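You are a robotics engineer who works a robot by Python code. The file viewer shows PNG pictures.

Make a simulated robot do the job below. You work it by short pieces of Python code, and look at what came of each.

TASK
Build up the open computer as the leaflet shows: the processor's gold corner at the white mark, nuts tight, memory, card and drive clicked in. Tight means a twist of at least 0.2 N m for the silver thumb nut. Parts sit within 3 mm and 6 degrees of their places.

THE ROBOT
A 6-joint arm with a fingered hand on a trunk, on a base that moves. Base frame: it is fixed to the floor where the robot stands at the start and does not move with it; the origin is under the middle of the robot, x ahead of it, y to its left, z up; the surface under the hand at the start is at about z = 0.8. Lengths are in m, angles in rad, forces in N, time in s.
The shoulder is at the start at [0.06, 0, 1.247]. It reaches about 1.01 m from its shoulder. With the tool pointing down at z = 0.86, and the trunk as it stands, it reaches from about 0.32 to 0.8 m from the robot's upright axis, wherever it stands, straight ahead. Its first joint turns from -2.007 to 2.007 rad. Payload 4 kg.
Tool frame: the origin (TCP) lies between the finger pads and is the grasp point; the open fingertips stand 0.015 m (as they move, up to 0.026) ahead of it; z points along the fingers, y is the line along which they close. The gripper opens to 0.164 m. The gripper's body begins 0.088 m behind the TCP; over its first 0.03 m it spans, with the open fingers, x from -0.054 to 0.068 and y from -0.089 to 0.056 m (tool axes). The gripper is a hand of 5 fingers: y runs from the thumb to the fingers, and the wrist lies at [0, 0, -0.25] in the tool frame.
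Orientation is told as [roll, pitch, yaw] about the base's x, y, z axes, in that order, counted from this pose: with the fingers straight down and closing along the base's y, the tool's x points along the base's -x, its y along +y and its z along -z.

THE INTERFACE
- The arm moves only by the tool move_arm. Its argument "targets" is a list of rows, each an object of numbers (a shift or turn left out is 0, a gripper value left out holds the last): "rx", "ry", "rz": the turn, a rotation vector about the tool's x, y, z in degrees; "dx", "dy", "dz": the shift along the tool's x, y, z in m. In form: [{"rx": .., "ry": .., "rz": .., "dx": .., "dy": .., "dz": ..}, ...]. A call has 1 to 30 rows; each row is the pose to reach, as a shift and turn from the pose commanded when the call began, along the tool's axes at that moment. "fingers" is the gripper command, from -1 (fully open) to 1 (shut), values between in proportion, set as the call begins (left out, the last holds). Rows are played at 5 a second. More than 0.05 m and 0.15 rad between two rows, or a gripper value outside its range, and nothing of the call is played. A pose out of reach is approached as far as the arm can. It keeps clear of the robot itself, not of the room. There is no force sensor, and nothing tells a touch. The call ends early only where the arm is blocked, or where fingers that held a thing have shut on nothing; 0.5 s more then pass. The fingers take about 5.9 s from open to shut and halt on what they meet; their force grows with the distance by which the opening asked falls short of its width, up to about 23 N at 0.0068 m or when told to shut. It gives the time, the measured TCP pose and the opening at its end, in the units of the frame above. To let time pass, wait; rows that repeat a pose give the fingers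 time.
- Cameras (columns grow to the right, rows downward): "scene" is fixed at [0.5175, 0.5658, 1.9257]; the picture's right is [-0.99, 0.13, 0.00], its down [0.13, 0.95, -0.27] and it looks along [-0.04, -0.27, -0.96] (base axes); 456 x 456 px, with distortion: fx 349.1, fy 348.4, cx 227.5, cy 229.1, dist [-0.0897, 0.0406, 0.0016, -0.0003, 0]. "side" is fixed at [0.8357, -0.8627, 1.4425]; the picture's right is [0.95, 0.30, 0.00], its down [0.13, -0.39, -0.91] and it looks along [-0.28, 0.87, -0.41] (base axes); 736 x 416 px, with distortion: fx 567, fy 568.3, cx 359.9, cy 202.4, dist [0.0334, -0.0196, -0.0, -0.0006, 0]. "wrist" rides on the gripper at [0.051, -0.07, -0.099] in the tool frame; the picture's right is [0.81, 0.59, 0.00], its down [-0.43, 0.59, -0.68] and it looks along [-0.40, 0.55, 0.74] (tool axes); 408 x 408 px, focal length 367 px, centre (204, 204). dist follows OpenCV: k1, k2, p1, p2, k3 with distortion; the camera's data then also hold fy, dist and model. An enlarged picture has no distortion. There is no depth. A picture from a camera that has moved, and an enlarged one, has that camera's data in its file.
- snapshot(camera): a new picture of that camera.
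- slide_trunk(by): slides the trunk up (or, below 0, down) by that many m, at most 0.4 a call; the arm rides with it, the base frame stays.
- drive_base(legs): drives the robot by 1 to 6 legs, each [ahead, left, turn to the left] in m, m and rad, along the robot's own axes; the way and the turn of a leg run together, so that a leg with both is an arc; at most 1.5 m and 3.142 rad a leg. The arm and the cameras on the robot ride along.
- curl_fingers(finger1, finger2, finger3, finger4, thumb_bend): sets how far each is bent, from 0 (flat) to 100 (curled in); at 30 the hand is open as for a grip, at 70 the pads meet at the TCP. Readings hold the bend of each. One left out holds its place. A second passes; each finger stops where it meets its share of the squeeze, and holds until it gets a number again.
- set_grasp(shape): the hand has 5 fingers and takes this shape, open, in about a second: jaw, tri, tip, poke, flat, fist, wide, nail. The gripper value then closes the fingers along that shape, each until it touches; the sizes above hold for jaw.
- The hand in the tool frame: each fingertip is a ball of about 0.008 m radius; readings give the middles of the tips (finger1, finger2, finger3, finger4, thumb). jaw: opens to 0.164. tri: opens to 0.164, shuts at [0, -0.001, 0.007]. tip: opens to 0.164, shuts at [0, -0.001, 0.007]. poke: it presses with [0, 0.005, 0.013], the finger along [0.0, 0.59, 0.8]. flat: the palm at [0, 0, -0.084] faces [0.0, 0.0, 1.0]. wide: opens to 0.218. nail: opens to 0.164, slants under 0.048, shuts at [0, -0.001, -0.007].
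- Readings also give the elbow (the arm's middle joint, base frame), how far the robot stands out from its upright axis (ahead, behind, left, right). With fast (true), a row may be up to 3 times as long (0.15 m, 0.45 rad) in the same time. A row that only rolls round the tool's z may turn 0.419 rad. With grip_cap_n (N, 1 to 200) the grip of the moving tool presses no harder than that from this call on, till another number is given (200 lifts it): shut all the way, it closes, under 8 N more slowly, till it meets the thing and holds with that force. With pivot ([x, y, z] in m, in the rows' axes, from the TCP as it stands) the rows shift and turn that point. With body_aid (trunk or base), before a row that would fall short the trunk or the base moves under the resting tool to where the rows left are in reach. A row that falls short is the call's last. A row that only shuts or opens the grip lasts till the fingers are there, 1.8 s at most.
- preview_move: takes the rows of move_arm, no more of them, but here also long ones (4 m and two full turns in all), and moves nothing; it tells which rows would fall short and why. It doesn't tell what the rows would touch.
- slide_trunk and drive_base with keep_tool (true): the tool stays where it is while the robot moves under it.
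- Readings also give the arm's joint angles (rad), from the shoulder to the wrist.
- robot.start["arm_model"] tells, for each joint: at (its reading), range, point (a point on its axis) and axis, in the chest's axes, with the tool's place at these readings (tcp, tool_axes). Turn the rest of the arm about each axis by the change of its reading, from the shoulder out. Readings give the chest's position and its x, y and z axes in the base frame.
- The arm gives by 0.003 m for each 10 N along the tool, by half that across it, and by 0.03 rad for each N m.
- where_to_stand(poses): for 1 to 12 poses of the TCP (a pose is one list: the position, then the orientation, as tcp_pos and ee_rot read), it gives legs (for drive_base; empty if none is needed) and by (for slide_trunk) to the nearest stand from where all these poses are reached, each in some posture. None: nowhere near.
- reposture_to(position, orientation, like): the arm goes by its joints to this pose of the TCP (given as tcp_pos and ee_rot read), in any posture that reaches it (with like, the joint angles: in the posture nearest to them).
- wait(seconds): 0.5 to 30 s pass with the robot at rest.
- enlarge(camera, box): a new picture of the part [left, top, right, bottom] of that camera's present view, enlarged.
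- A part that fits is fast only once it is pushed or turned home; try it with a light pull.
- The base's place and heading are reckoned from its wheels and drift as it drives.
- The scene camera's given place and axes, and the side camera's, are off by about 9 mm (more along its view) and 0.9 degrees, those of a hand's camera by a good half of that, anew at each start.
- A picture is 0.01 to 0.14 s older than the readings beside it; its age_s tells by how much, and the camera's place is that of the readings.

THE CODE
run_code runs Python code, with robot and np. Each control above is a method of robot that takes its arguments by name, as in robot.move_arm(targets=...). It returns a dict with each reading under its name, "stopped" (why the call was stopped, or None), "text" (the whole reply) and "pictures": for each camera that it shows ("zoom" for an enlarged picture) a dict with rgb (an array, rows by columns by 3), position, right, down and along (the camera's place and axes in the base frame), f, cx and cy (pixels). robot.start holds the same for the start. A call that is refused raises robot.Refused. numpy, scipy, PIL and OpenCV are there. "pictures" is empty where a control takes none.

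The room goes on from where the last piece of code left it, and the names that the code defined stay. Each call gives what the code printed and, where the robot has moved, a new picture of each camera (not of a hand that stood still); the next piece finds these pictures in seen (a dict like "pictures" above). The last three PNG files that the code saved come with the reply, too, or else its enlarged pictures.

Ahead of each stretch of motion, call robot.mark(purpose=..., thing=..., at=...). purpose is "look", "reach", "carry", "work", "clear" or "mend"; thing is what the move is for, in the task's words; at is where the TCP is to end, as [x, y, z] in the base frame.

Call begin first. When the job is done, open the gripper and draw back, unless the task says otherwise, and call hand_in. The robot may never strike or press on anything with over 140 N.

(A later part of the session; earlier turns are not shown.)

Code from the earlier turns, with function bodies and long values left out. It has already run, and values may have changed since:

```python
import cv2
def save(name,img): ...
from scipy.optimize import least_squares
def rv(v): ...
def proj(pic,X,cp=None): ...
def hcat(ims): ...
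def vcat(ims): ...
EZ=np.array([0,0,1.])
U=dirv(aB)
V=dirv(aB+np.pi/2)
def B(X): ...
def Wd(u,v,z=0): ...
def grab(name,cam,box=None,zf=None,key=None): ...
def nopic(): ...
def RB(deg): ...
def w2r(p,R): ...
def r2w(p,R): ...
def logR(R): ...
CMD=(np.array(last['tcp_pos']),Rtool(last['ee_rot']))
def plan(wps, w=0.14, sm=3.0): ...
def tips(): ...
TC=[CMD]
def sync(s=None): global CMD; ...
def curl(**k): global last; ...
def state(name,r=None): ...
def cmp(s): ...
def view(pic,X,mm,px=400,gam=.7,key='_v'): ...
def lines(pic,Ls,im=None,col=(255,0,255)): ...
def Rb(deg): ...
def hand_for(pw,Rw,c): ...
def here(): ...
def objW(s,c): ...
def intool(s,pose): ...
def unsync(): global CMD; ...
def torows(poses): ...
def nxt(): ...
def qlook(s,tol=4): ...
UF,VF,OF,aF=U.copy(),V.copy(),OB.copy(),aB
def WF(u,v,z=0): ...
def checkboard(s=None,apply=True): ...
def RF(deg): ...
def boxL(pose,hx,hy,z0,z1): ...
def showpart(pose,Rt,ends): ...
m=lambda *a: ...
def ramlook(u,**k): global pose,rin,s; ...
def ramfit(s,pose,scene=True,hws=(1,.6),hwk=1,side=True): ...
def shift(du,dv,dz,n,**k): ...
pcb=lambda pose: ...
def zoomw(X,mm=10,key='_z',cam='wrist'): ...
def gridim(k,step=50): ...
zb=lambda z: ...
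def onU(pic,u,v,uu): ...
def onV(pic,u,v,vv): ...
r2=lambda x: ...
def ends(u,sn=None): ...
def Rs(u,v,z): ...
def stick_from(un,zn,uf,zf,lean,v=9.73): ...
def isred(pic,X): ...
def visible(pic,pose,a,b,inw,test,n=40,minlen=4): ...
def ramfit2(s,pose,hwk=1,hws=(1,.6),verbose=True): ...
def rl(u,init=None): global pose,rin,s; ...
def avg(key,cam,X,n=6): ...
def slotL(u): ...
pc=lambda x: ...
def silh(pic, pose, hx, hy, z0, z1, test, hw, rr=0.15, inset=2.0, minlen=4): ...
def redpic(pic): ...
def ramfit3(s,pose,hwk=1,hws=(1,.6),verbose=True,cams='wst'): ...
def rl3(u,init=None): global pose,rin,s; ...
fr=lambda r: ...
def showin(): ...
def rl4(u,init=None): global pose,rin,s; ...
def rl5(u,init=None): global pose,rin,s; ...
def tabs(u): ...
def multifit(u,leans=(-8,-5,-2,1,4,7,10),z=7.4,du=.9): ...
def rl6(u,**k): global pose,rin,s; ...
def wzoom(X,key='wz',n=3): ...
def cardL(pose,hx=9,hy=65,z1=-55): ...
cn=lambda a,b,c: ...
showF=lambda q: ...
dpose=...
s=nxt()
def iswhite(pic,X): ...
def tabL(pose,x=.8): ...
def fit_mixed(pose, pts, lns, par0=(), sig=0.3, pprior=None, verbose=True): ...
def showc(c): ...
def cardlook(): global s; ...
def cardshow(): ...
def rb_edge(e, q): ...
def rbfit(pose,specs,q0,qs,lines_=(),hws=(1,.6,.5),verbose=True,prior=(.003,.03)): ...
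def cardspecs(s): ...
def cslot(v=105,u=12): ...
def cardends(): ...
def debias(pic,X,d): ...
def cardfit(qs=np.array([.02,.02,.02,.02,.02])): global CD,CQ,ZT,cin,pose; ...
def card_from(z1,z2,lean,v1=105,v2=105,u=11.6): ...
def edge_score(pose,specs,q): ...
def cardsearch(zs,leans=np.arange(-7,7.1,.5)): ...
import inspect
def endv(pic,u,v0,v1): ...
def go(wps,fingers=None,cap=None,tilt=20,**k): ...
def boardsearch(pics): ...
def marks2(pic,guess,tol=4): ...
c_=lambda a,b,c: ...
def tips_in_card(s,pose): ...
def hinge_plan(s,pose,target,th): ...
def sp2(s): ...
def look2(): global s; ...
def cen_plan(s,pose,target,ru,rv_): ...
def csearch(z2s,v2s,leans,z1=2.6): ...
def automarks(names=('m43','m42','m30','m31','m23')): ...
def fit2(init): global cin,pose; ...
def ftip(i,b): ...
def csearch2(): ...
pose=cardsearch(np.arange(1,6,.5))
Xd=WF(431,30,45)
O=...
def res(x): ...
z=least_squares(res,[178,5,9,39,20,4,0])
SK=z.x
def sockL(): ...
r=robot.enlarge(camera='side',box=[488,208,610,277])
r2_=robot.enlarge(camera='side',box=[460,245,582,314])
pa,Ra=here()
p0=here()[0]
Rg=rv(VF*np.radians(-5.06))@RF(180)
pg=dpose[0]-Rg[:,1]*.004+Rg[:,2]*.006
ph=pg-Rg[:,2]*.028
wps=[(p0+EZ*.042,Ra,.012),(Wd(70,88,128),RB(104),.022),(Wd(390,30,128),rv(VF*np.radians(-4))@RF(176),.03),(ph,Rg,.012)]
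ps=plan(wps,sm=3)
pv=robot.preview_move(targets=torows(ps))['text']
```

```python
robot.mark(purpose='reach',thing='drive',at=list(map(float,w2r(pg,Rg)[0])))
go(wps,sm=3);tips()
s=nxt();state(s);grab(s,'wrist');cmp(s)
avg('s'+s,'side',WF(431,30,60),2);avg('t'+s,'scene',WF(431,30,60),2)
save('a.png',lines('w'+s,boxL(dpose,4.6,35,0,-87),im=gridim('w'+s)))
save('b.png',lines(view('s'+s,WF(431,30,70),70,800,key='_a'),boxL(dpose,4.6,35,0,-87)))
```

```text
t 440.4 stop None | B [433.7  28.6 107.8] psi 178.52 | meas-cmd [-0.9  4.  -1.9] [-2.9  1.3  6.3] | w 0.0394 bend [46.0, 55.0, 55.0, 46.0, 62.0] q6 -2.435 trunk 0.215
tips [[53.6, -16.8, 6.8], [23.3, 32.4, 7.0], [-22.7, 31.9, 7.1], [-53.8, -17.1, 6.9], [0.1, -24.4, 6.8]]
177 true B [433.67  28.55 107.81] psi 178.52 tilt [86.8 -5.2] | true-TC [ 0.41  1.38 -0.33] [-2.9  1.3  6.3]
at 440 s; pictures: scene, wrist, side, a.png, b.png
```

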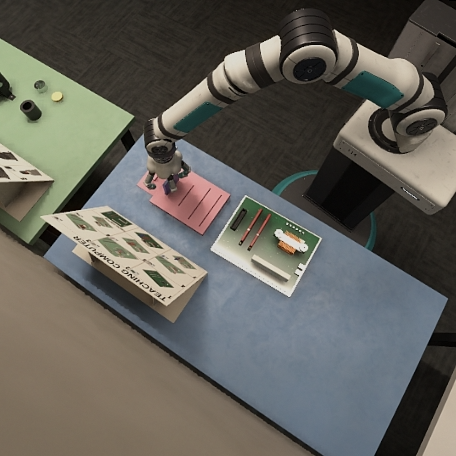

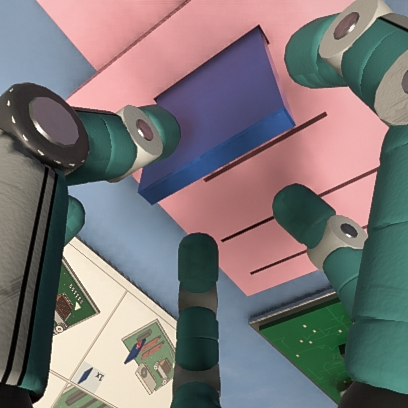

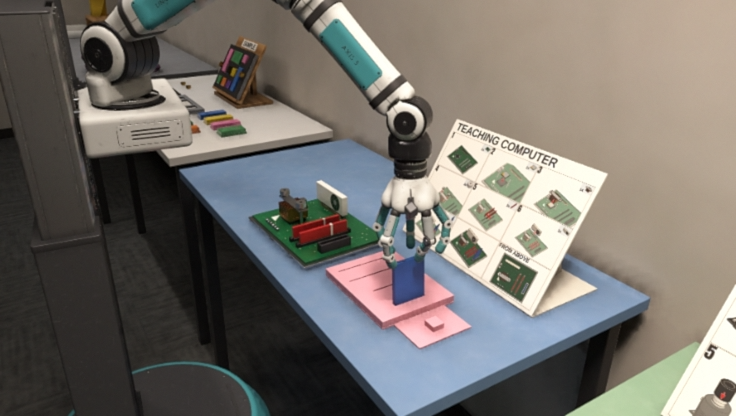

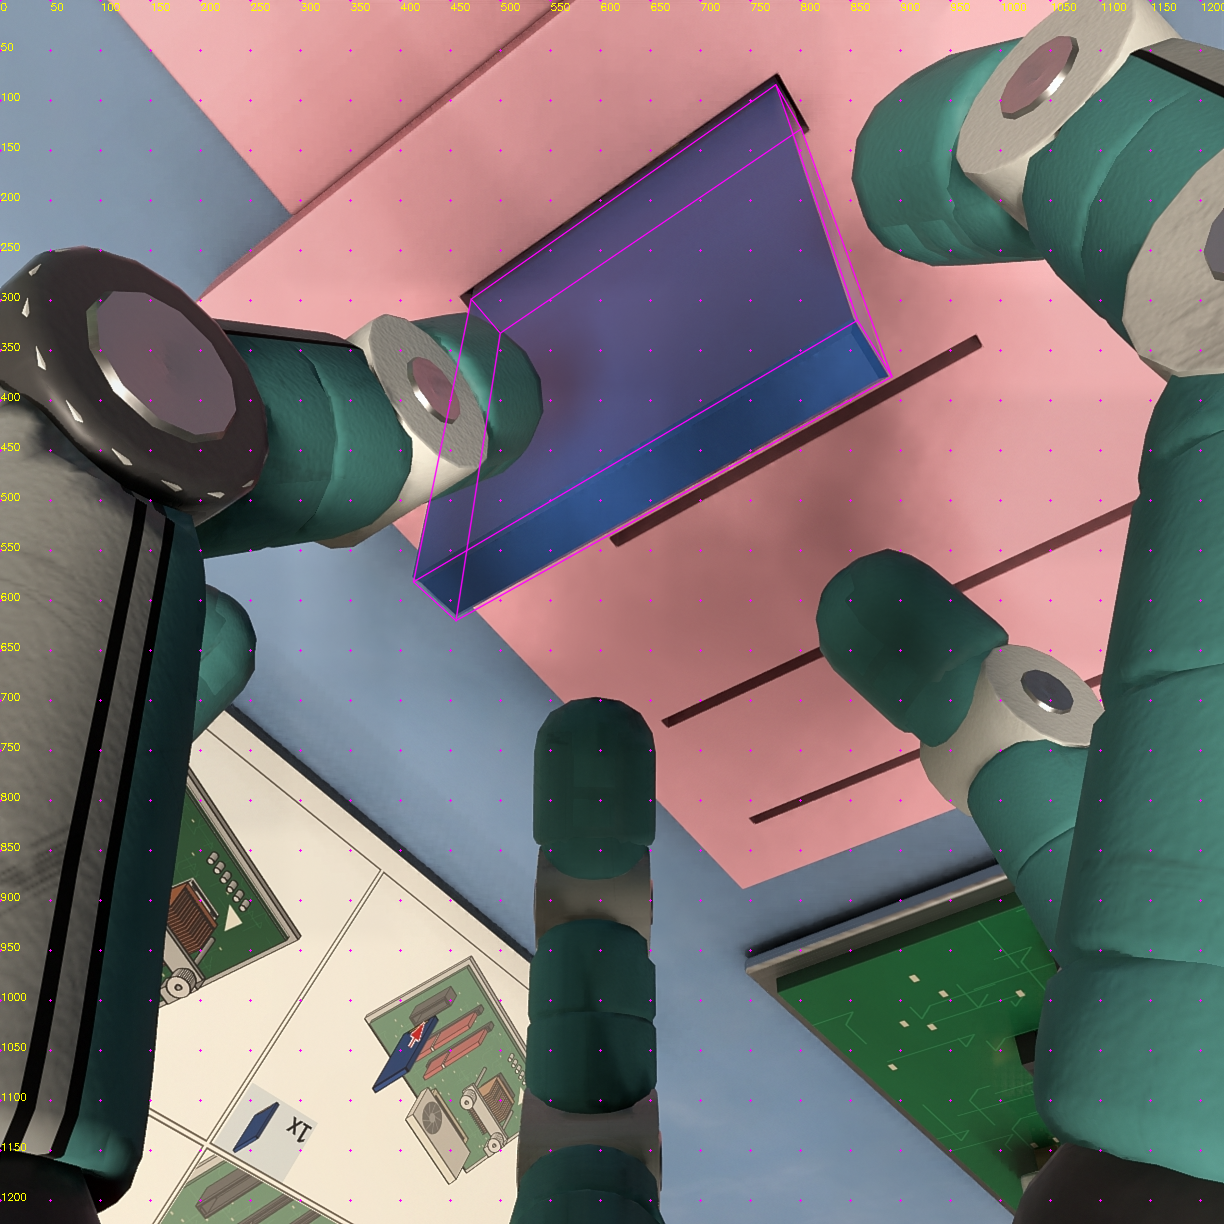

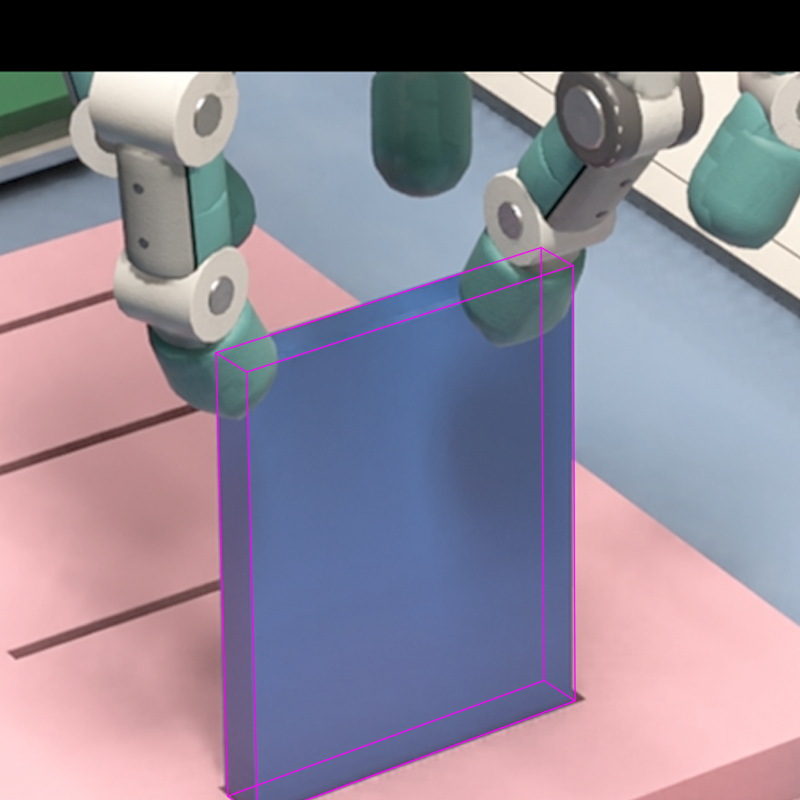

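```python
sync(s);TC[0]=CMD;OFF=[0,0,0]
pg=dpose[0]-Rg[:,1]*.004+Rg[:,2]*.006+U*.0003
go([(pg-Rg[:,2]*.012,Rg,.007),(pg,Rg,.005)],sm=2)
curl(finger1=58,finger4=58,finger2=70.5,finger3=70.5,thumb_bend=70.5)
s=nxt();state(s);grab(s,'wrist');cmp(s)
avg('s'+s,'side',WF(431,30,60),2)
save('a.png',lines('w'+s,boxL(dpose,4.6,35,0,-87),im=gridim('w'+s)))
save('b.png',lines(view('s'+s,WF(431,30,60),65,800,key='_a'),boxL(dpose,4.6,35,0,-87)))
```

```text
t 442.0 stop None | B [437.8  24.4  85.1] psi 178.22 | meas-cmd [ 0.5 -0.   3.3] [-0.  -3.7  1.3] | w 0.0394 bend [46.0, 55.0, 55.0, 46.0, 62.0] q6 -2.433 trunk 0.215
t 443.2 stop None | B [437.7  24.4  84.6] psi 178.22 | meas-cmd [ 0.4 -0.   2.8] [-0.  -3.7  1.3] | w 0.0183 bend [57.0, 62.0, 62.0, 57.0, 70.0] q6 -2.433 trunk 0.215
tips [[33.8, -10.5, 7.2], [11.7, 17.0, 10.1], [-12.3, 17.1, 10.0], [-33.2, -11.0, 7.1], [-0.4, -7.3, 8.1]]
178 true B [437.66  24.44  84.61] psi 178.22 tilt [91.8 -2.8] | true-TC [ 0.39 -0.03  2.76] [-0.  -3.7  1.3]
at 443 s; pictures: scene, wrist, side, a.png, b.png
```

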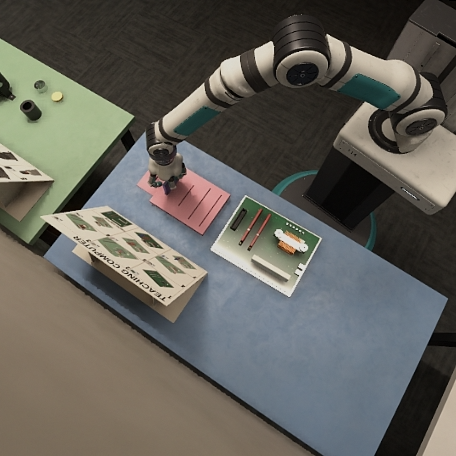

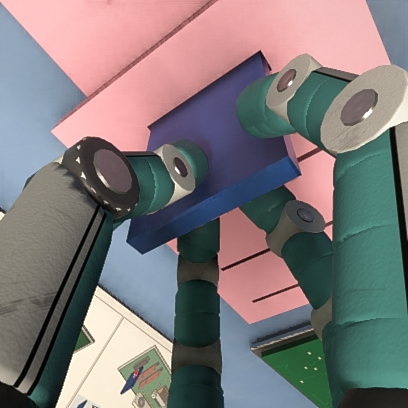

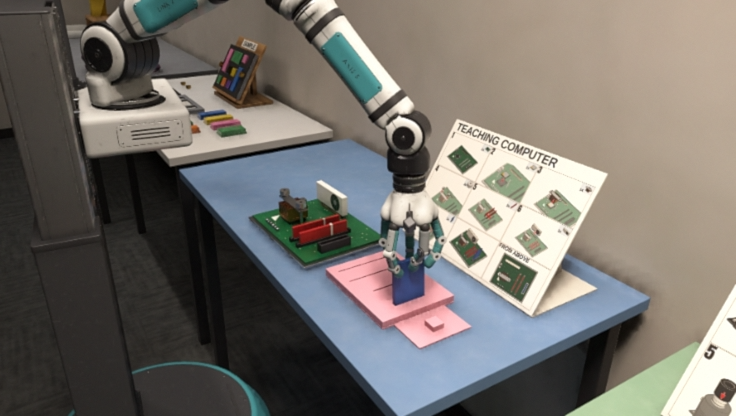

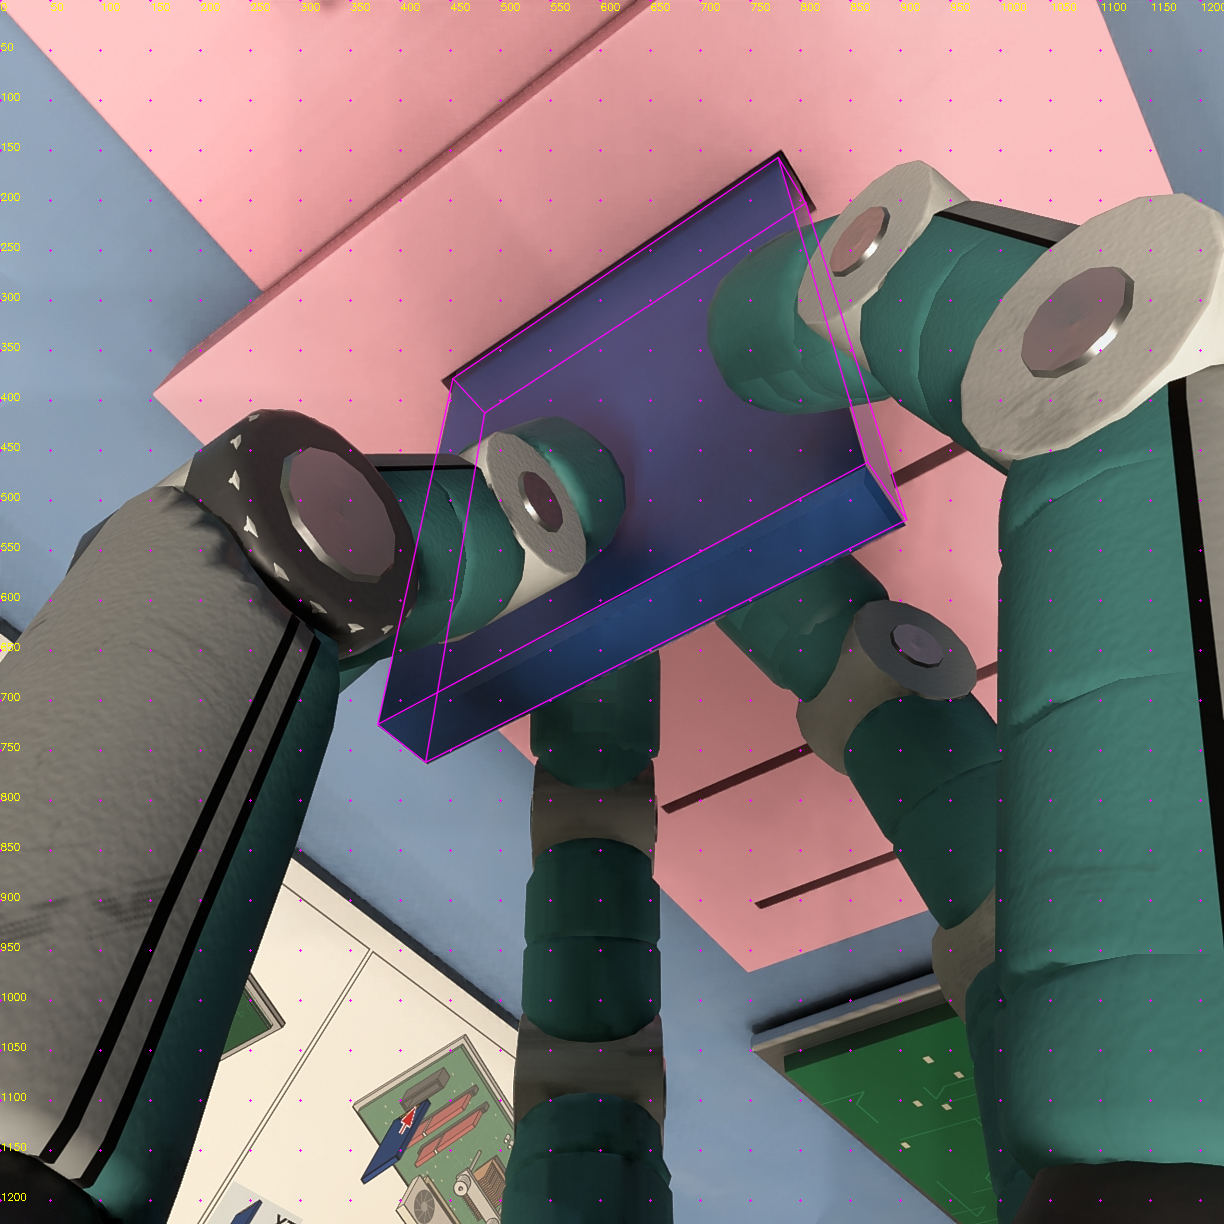

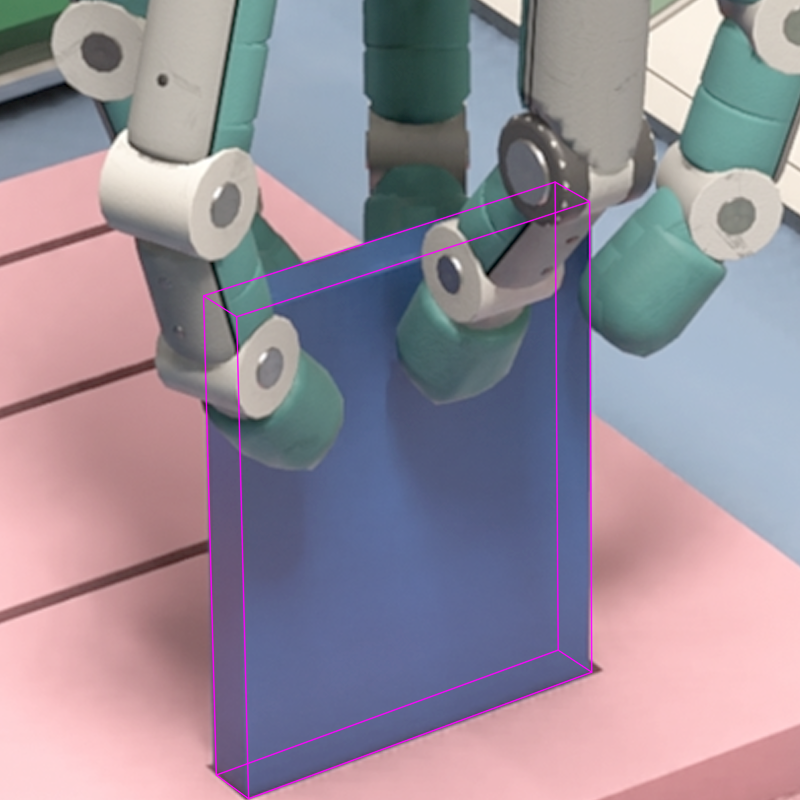

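```python
sync(s);p,R=here();piv=dpose[0]+dpose[1]@m(0,0,-93)
def rot_about(p,R,piv,dR): return piv+dR@(p-piv),dR@R
a1=rot_about(p,R,piv,rv(VF*np.radians(4)));a2=rot_about(p,R,piv,rv(VF*np.radians(5.5)))
robot.mark(purpose='carry',thing='drive',at=list(map(float,w2r(Wd(187,9.8,99),RB(180))[0])))
go([(a1[0]+EZ*.003,a1[1],.003),(a2[0]+EZ*.018,a2[1],.005),(a2[0]+EZ*.034,a2[1],.009)],w=.03,sm=2);tips()
s=nxt();state(s);grab(s,'wrist');cmp(s)
avg('s'+s,'side',WF(436,30,65),2)
save('a.png',gridim('w'+s))
save('b.png',gridim(view('s'+s,WF(436,30,65),65,1000,key='_s')))
```

```text
t 445.3 stop None | B [446.4  24.8 117.7] psi 178.16 | meas-cmd [ 0.1  0.7 -0.8] [-0.2 -5.  -1. ] | w 0.0172 bend [58.0, 65.0, 65.0, 58.0, 70.0] q6 -2.529 trunk 0.215
tips [[32.6, -10.3, 5.0], [7.8, 11.9, 9.8], [-8.4, 11.9, 10.2], [-31.8, -9.8, 5.4], [0.2, -8.8, 7.4]]
179 true B [446.4   24.82 117.71] psi 178.16 tilt [1. 0.] | true-TC [0.37 0.64 2.02] [-0.3 -8.7  0.3]
at 445 s; pictures: scene, wrist, side, a.png, b.png
```

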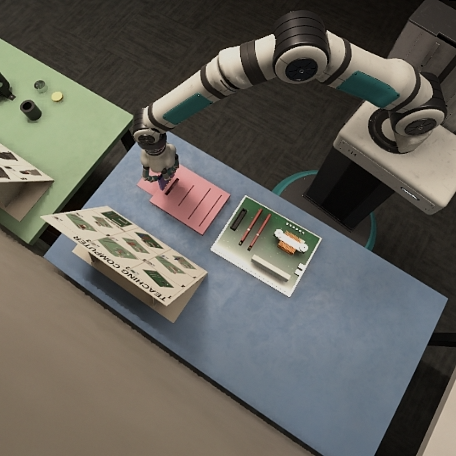

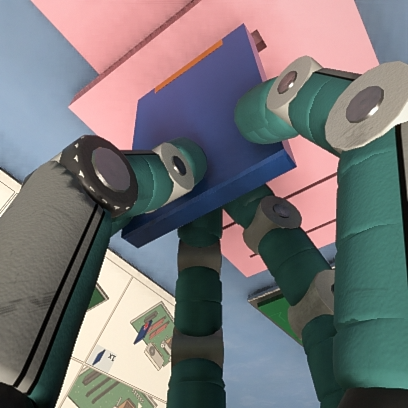

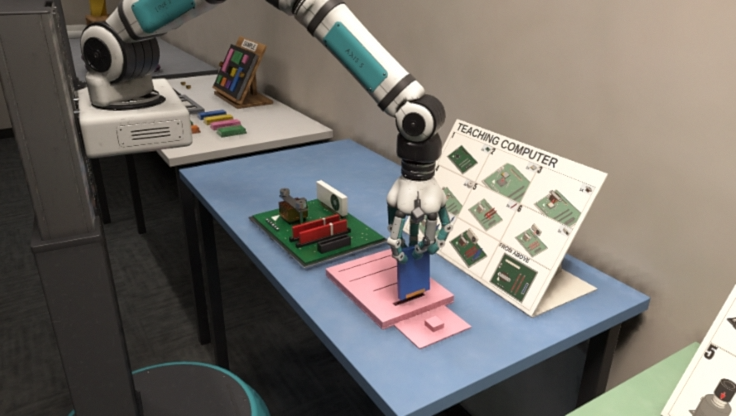

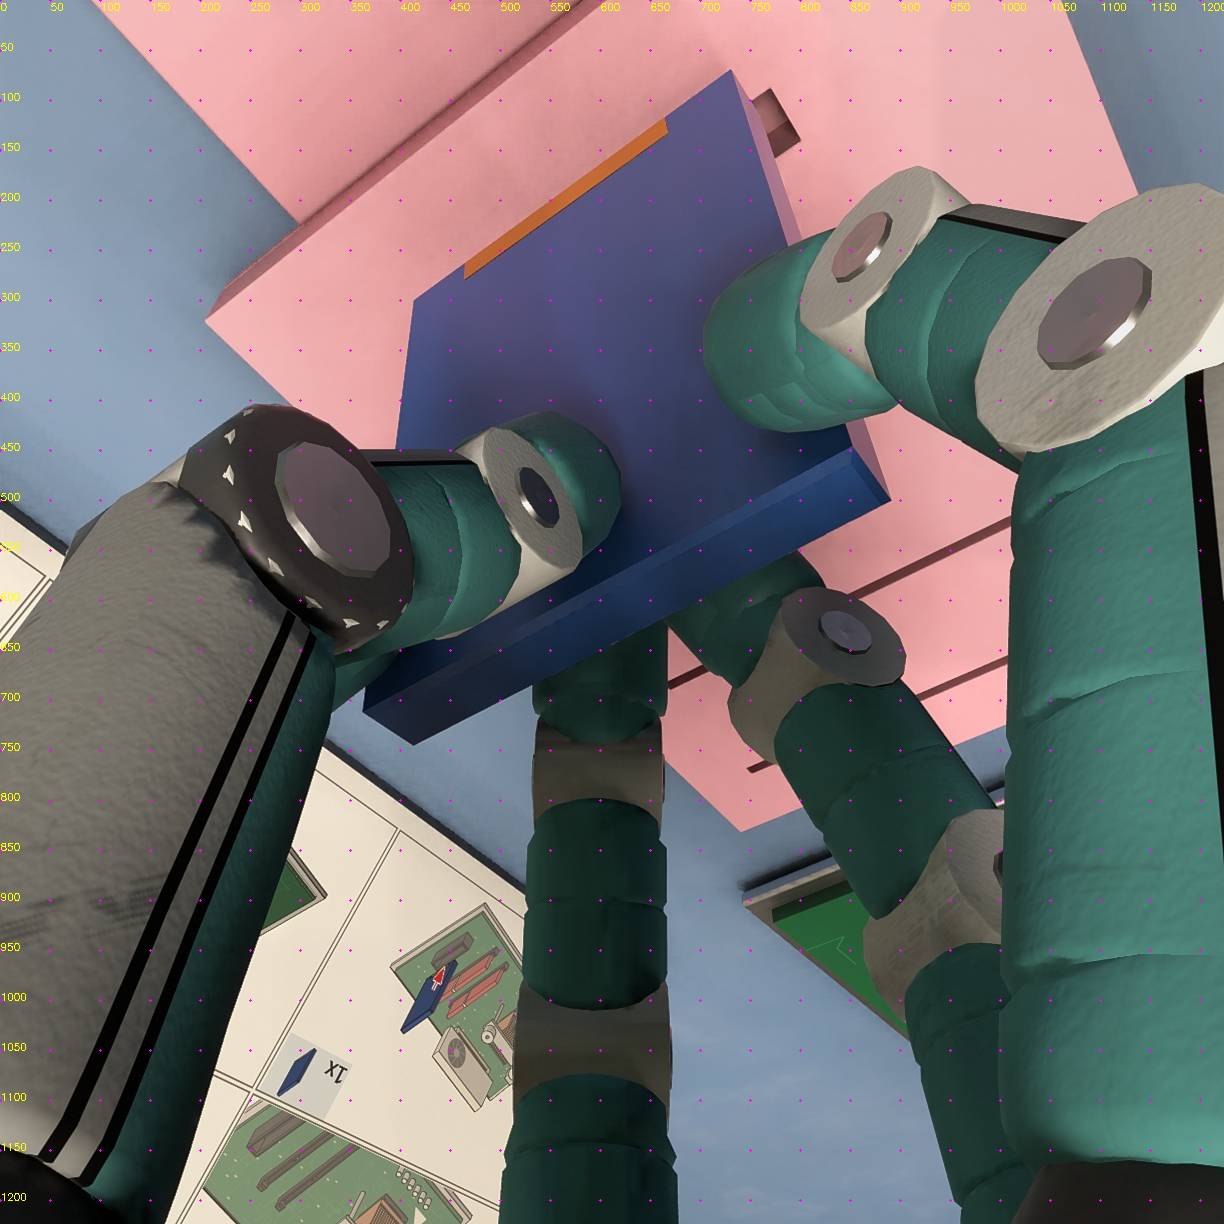

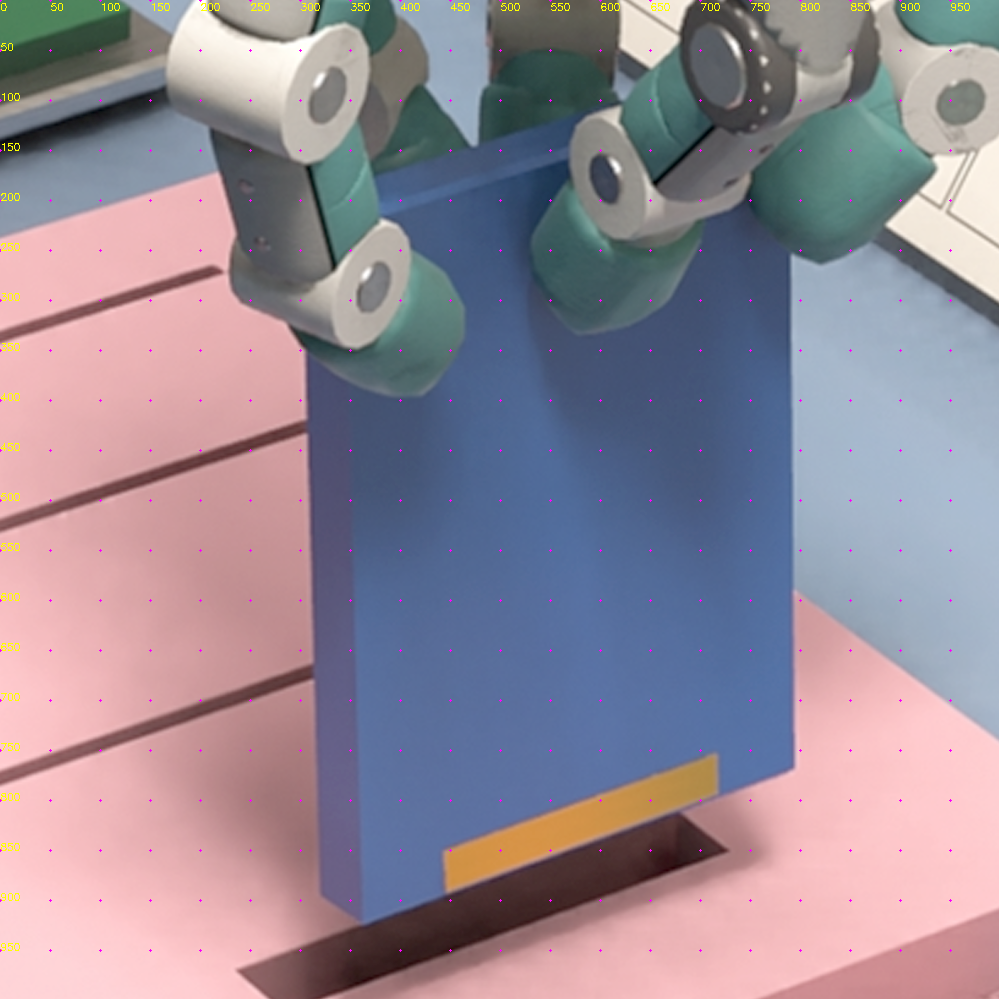

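```python
w='w'+s
pts=[(w,cn(1,-1,0),850,447),(w,cn(-1,-1,0),891,499),(w,cn(1,1,0),362,712),(w,cn(-1,1,0),413,745),(w,cn(1,-1,1),731,69),(w,cn(1,1,1),413,300),('_s',cn(-1,-1,1),320,894),('_s',cn(1,-1,1),362,924),('_s',cn(1,1,1),795,767)]
lns=[('_s',cn(-1,-1,0),cn(-1,-1,1),305,360),('_s',cn(1,1,0),cn(1,1,1),791,270)]
pose=fit_mixed((Wd(444,25,121),Rb(0)),pts,lns,(4.6,35,98),pprior=np.array([.2,.1,3]));showpart(pose,Rb(0),[(0,-35,-98),(0,35,-98)]);din=intool(s,pose);showc(din)
pose=fit_mixed(pose,pts[:6],[],(4.6,35,98),pprior=np.array([.2,.01,3]));showpart(pose,Rb(0),[(0,-35,-98),(0,35,-98)]);din=intool(s,pose);showc(din)
r=robot.enlarge(camera='wrist',box=[85,295,185,395]);save('a.png',cv2.resize(r['pictures']['zoom']['rgb'],None,fx=2.5,fy=2.5,interpolation=cv2.INTER_CUBIC))
r=robot.enlarge(camera='side',box=[385,190,507,259]);save('b.png',cv2.resize(r['pictures']['zoom']['rgb'],None,fx=2,fy=2,interpolation=cv2.INTER_CUBIC))
```

```text
res [ 0.11 -0.07 -0.2   0.07 -0.04  0.   -0.16 -0.   -0.26 -0.01  0.02 -0.06 -0.01  0.05 -0.04 -0.13 -0.11 -0.01 -0.2  -0.2   0.08  0.09  0.03] par [ 4.65 35.03 98.32]
top B [443.86  25.59 119.87] rot U,V,Z deg [-0.05 -5.95 -1.79] ends [[452.91, -9.64, 22.37], [455.1, 60.32, 22.42]]
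in hand [-0.68  2.56 -2.16] [ 5.89 -0.04 -0.04]
res [ 0.17 -0.05 -0.12  0.09  0.03 -0.01 -0.07 -0.03 -0.05 -0.05  0.05  0.05  0.08 -0.   -0.04] par [ 4.66 35.   97.59]
top B [443.9   25.48 119.99] rot U,V,Z deg [-0.16 -6.06 -1.73] ends [[453.17, -9.94, 22.58], [455.3, 60.03, 22.5]]
in hand [-0.57  2.51 -2.28] [ 6.    0.07 -0.1 ]
at 445 s; pictures: a.png, b.png
```

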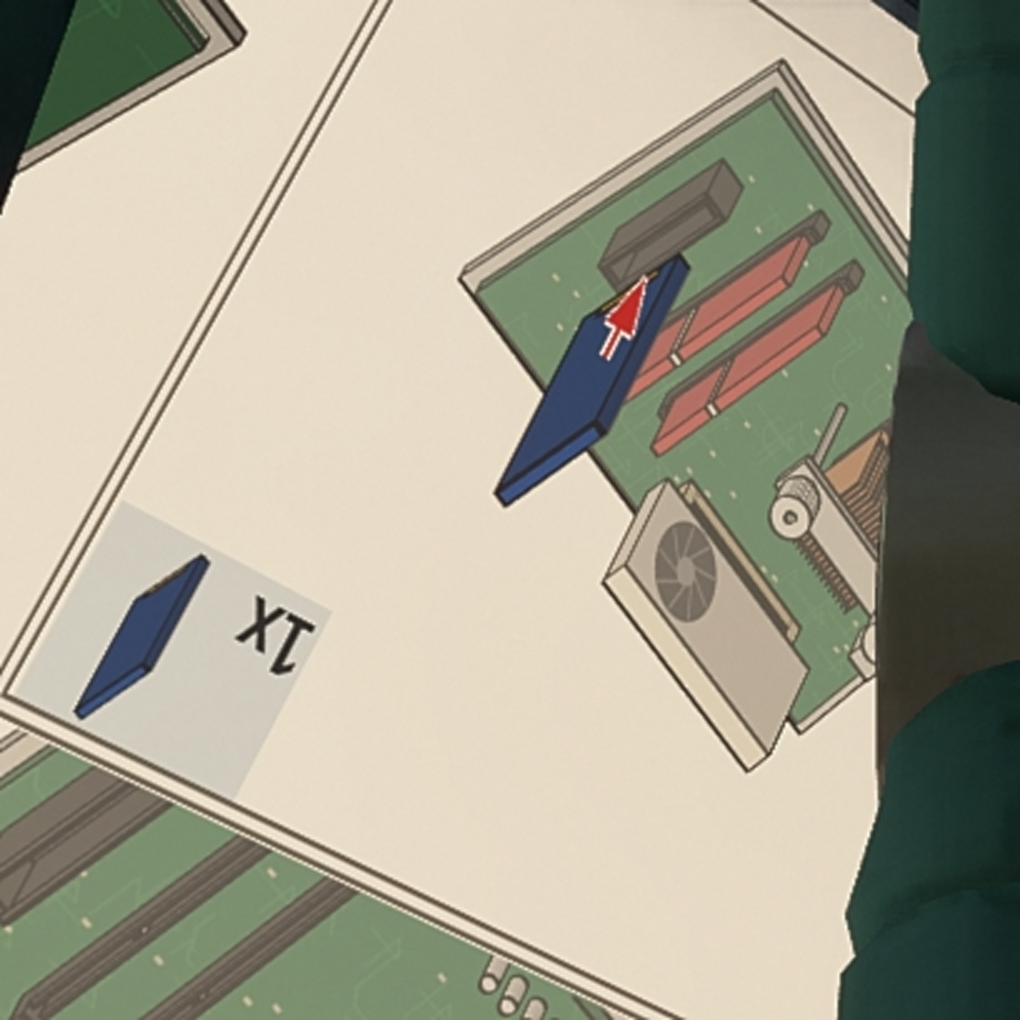

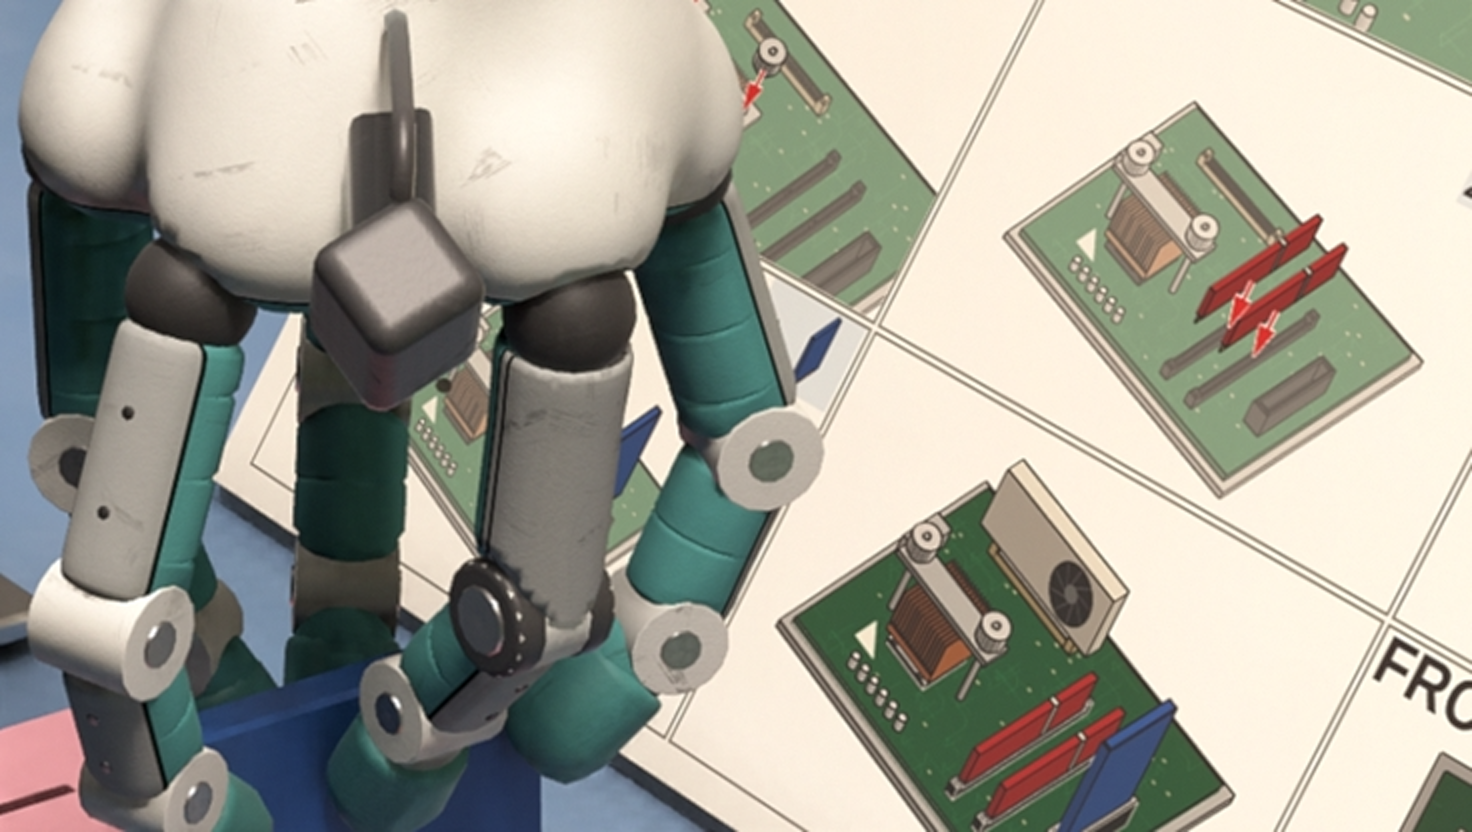

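```python
DH=98.0
pose=fit_mixed(pose,pts,lns,(4.68,35,DH),pprior=np.array([.01,.01,.01]),verbose=False);din=intool(s,pose)
sync(s);p,R=here()
def dgoal(zb_,du=0,dv=0): return hand_for(Wd(SK[0]+du,SK[1]+dv,zb_+DH),Rb(0),din)
g1=dgoal(29);a=logR(g1[1]@R.T);print(B(g1[0]),np.degrees(np.stack([U,V,EZ])@a))
wps=[(p+(-U*40+EZ*17)*.001,rv(a*.15)@R,.016),(g1[0]+(U*30+EZ*8)*.001,rv(a*.9)@R,.024),(g1[0],g1[1],.01)]
robot.mark(purpose='carry',thing='drive',at=list(map(float,w2r(*dgoal(3.2))[0])))
go(wps,sm=3);tips()
def dlook():
    global s
    s=nxt();qlook(s);avg('s'+s,'side',Wd(182,10,55),3);avg('t'+s,'scene',Wd(182,10,50),2)
    debias('s'+s,Wd(178,5,10),EZ*.0005-V*.0001);debias('t'+s,Wd(178,5,10),(-.2*U+.2*V)*.001)
dlook();pose=objW(s,din)
save('a.png',lines('w'+s,boxL(pose,4.68,35,0,-DH),im=lines('w'+s,sockL()),col=(0,255,255)))
save('b.png',hcat([lines(k,boxL(pose,4.68,35,0,-DH),im=lines(k,sockL()),col=(0,255,255)) for k in(view('s'+s,Wd(182,10,55),65,900,key='_s'),view('t'+s,Wd(182,10,55),65,900,key='_t'))]))
```

```text
[184.7564   9.0435 124.7736] [0.1024 6.0566 1.7979]
t 449.6 stop None | B [184.6   8.5 126.5] psi 180.00 | meas-cmd [-0.1 -0.5  1.7] [-0.1  4.3  0.6] | w 0.0172 bend [58.0, 65.0, 65.0, 58.0, 70.0] q6 -2.433 trunk 0.215
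tips [[32.6, -10.3, 5.0], [7.8, 11.9, 9.8], [-8.4, 11.9, 10.2], [-31.8, -9.8, 5.4], [0.2, -8.8, 7.4]]
180 true B [184.43   8.71 126.63] psi -179.95 tilt [-111.4    0.7] | true-TC [-0.02  0.23  1.61] [ 0.4 -1.7  1.7]
at 450 s; pictures: scene, wrist, side, a.png, b.png
```

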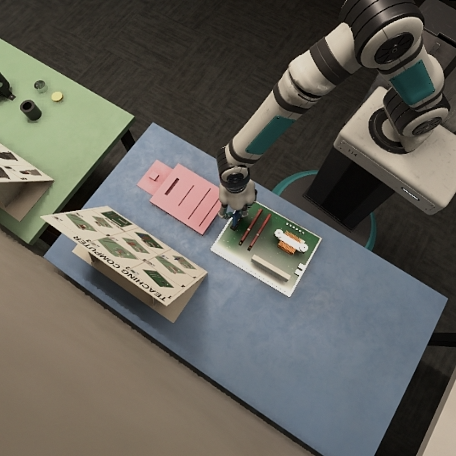

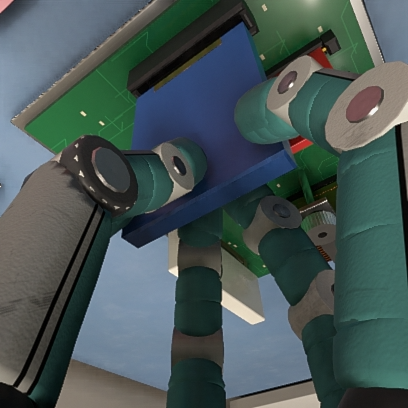

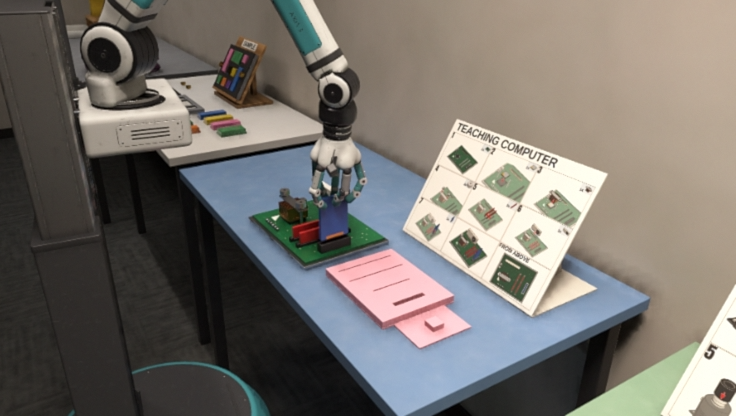

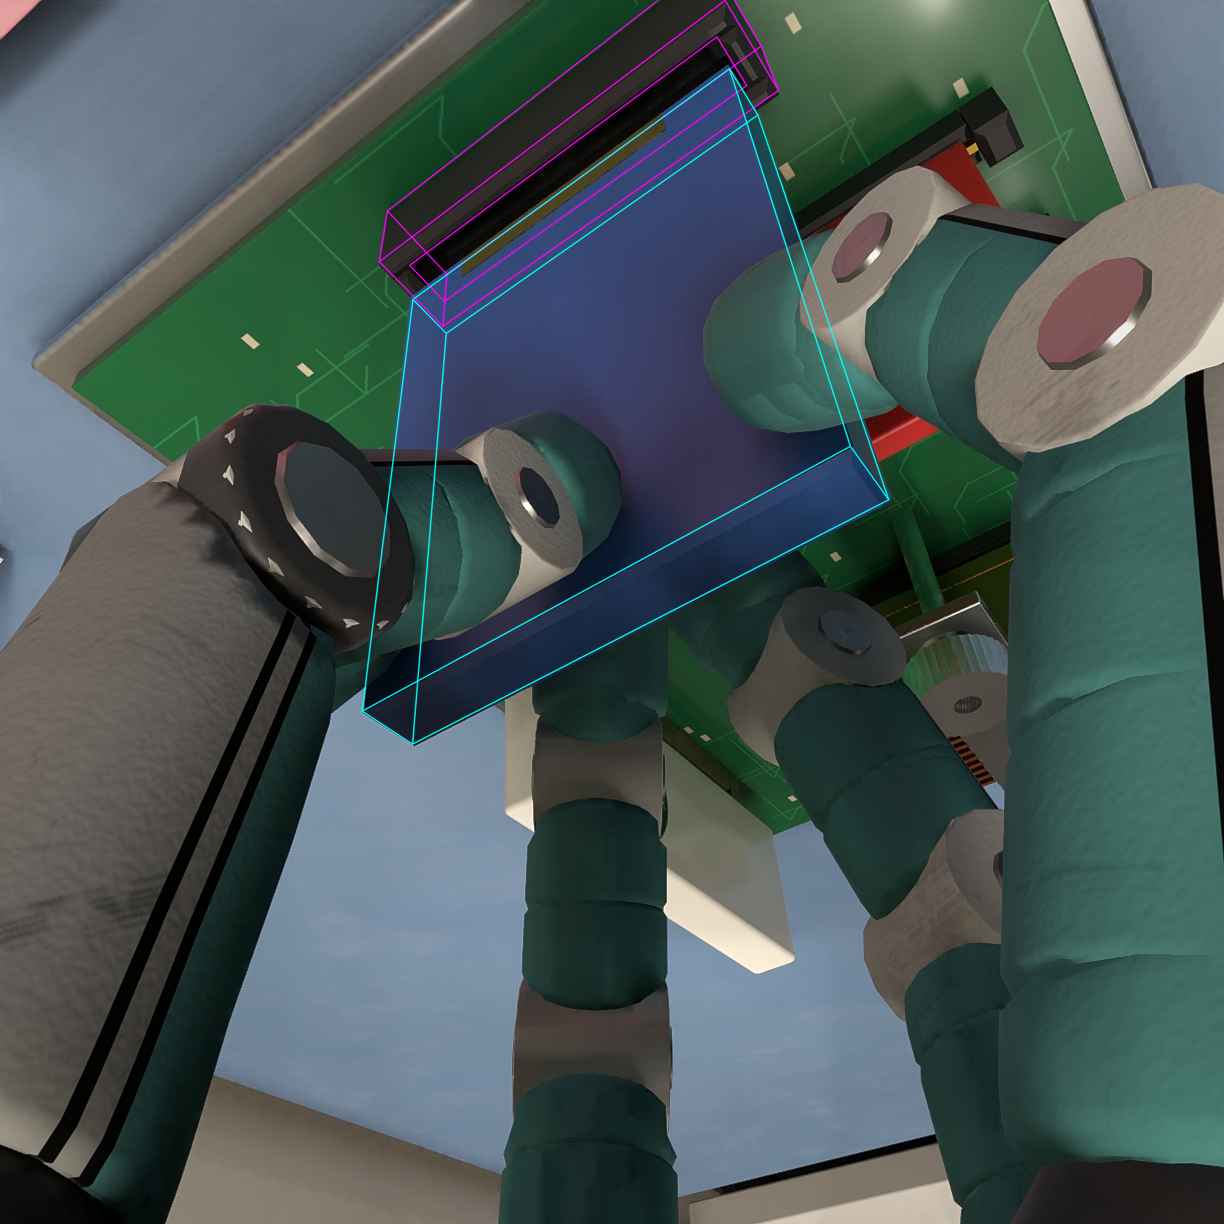

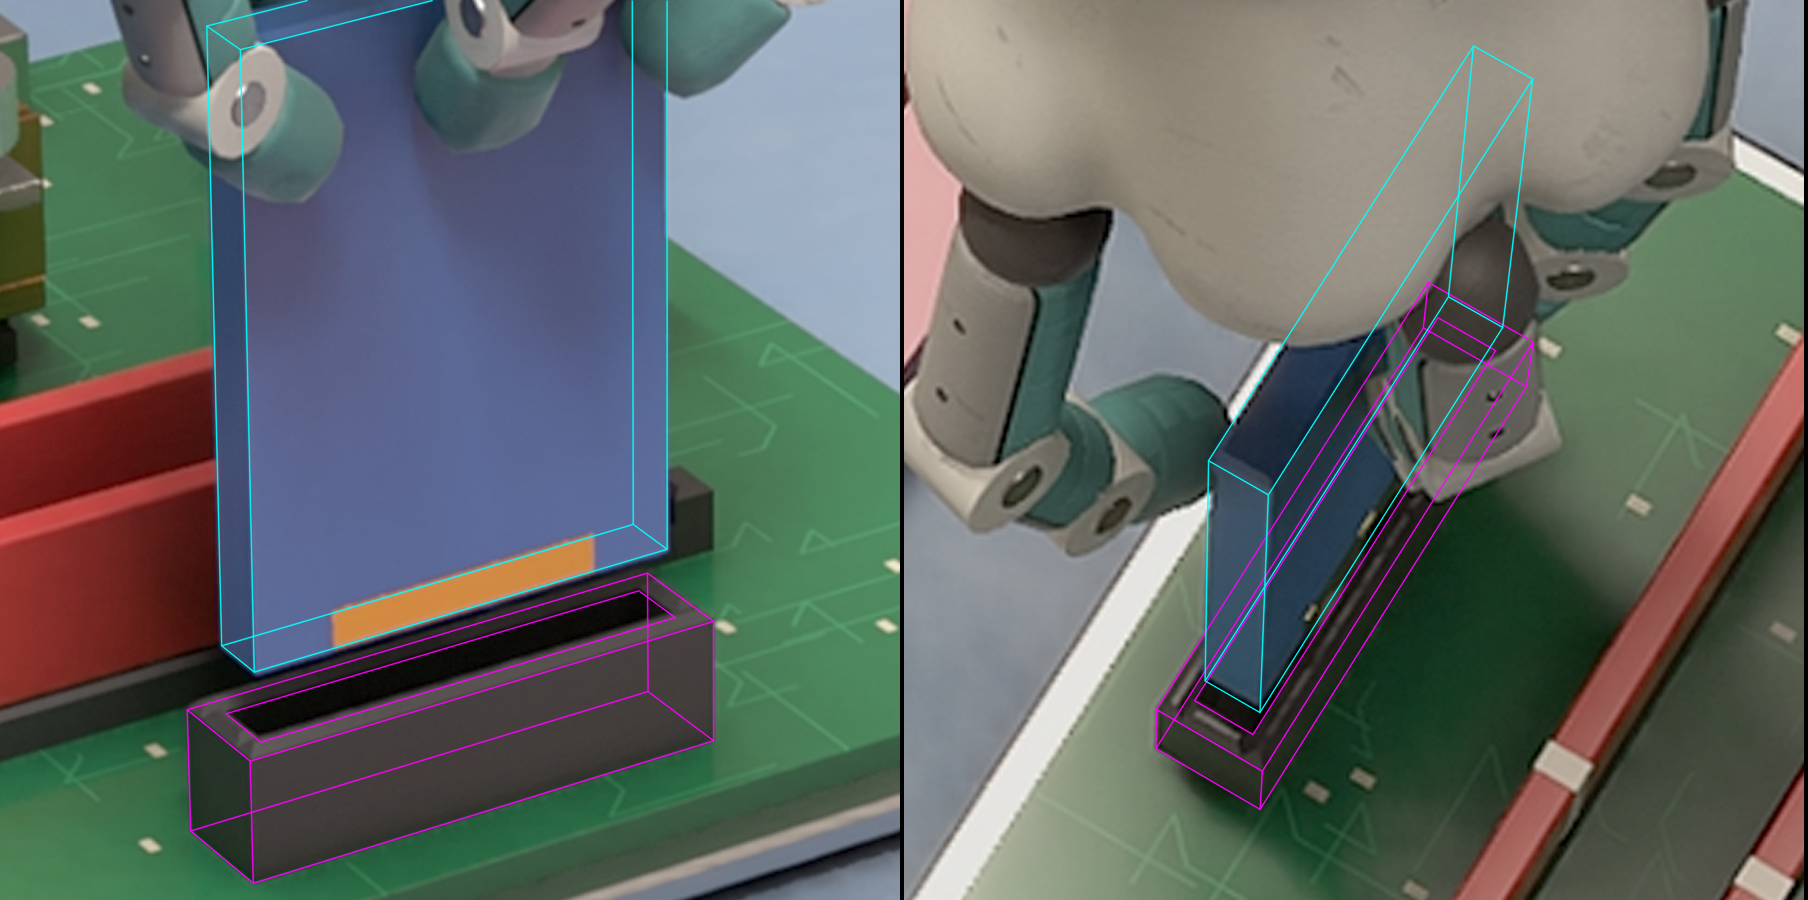

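```python
DQ=np.array([4.68,35,DH,0.0])
def dspec(s,zb_):
    a,b,w='s'+s,'t'+s,'w'+s;lo=-DH+max(3,27-zb_)
    sp=[(a,(-1,-1,(lo,-60)),3),(a,(-1,-1,(-58,-30)),3),(a,(1,1,(lo,-60)),3),(a,(1,1,(-58,-25)),3),(a,(1,-1,(lo,-35)),3),(b,(1,1,(-60,-25)),3),(b,(1,(20,33),1),3),
        (w,(-1,(10,33),1),6),(w,((-4,4),1,1),6),(w,(-1,(-33,-25),1),6),(w,((-4,4),-1,1),6),(w,(1,1,(lo,-62)),6),(w,(1,-1,(lo,-45)),6)]
    if zb_>23: sp+=[(a,(1,(-33,33),-1),3),(w,(1,(-33,-23),-1),5),(w,(1,(23,33),-1),5)]
    return sp
def dfit(init,zb_):
    global pose,din
    pose,_=rbfit(init,dspec(s,zb_),DQ,np.array([.05,.03,.02,.001]));showpart(pose,Rb(0),[(0,-35,-DH),(0,35,-DH)]);din=intool(s,pose);showc(din)
    ks=[view('s'+s,Wd(182,10,55),65,800,key='_s'),view('w'+s,Wd(184,5,60),60,800,key='_t')]
    save('a.png',hcat([lines(k,boxL(pose,4.68,35,0,-DH),im=lines(k,sockL()),col=(0,255,255)) for k in ks]))
dfit(pose,30);print(SK)
bt=B(pose[0]+pose[1]@m(0,0,-DH));assert np.hypot(*(bt[:2]-SK[:2]))<2.5
g1=dgoal(26);g2=dgoal(16)
go([(g1[0],g1[1],.002),(g2[0],g2[1],.002)],w=.005,sm=2);tips()
dlook();dfit(objW(s,din),16)
```

```text
res [('s180', 0.2), ('s180', 0.0), ('s180', -0.1), ('s180', -0.1), ('s180', 0.06), ('t180', -0.18), ('t180', 0.1), ('w180', -0.01), ('w180', 0.1), ('w180', -0.01), ('w180', -0.01), ('w180', 0.07), ('w180', -0.03), ('s180', 0.09), ('w180', 0.02), ('w180', -0.04)] dims [ 4.74 35.04 98.   -0.  ]
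top B [181.71   9.19 129.09] rot U,V,Z deg [ 0.05 -0.25  0.06] ends [[182.17, -25.72, 31.06], [182.1, 44.28, 31.12]]
in hand [-0.49  2.97 -2.14] [ 6.64 -0.   -0.02]
[182.3146   9.7758   9.1352  39.3112  20.0151   4.0992   0.2159]
t 452.0 stop None | B [186.7   7.4 110.2] psi 179.99 | meas-cmd [ 1.7 -1.9 -1.3] [-0.9 -4.   0.2] | w 0.0172 bend [58.0, 65.0, 65.0, 58.0, 70.0] q6 -2.447 trunk 0.215
tips [[32.6, -10.3, 5.0], [7.8, 11.9, 9.8], [-8.4, 11.9, 10.2], [-31.8, -9.8, 5.4], [0.2, -8.8, 7.4]]
181 true B [186.48   8.51 111.23] psi -179.96 tilt [-112.1    1.2] | true-TC [ 1.48 -0.52  1.31] [ 1.8 -5.4  2.7]
res [('s181', 0.09), ('s181', 0.01), ('s181', 0.09), ('s181', 0.07), ('s181', -0.06), ('t181', -0.04), ('t181', 0.03), ('w181', -0.0), ('w181', -0.02), ('w181', -0.0), ('w181', 0.0), ('w181', -0.01), ('w181', 0.0)] dims [ 4.73 35.01 98.   -0.  ]
top B [184.38   8.86 113.97] rot U,V,Z deg [0.44 1.13 0.  ] ends [[182.45, -25.39, 15.72], [182.45, 44.61, 16.26]]
in hand [-0.35  2.4  -2.48] [ 5.31 -0.36  0.01]
at 452 s; pictures: scene, wrist, side, a.png
```

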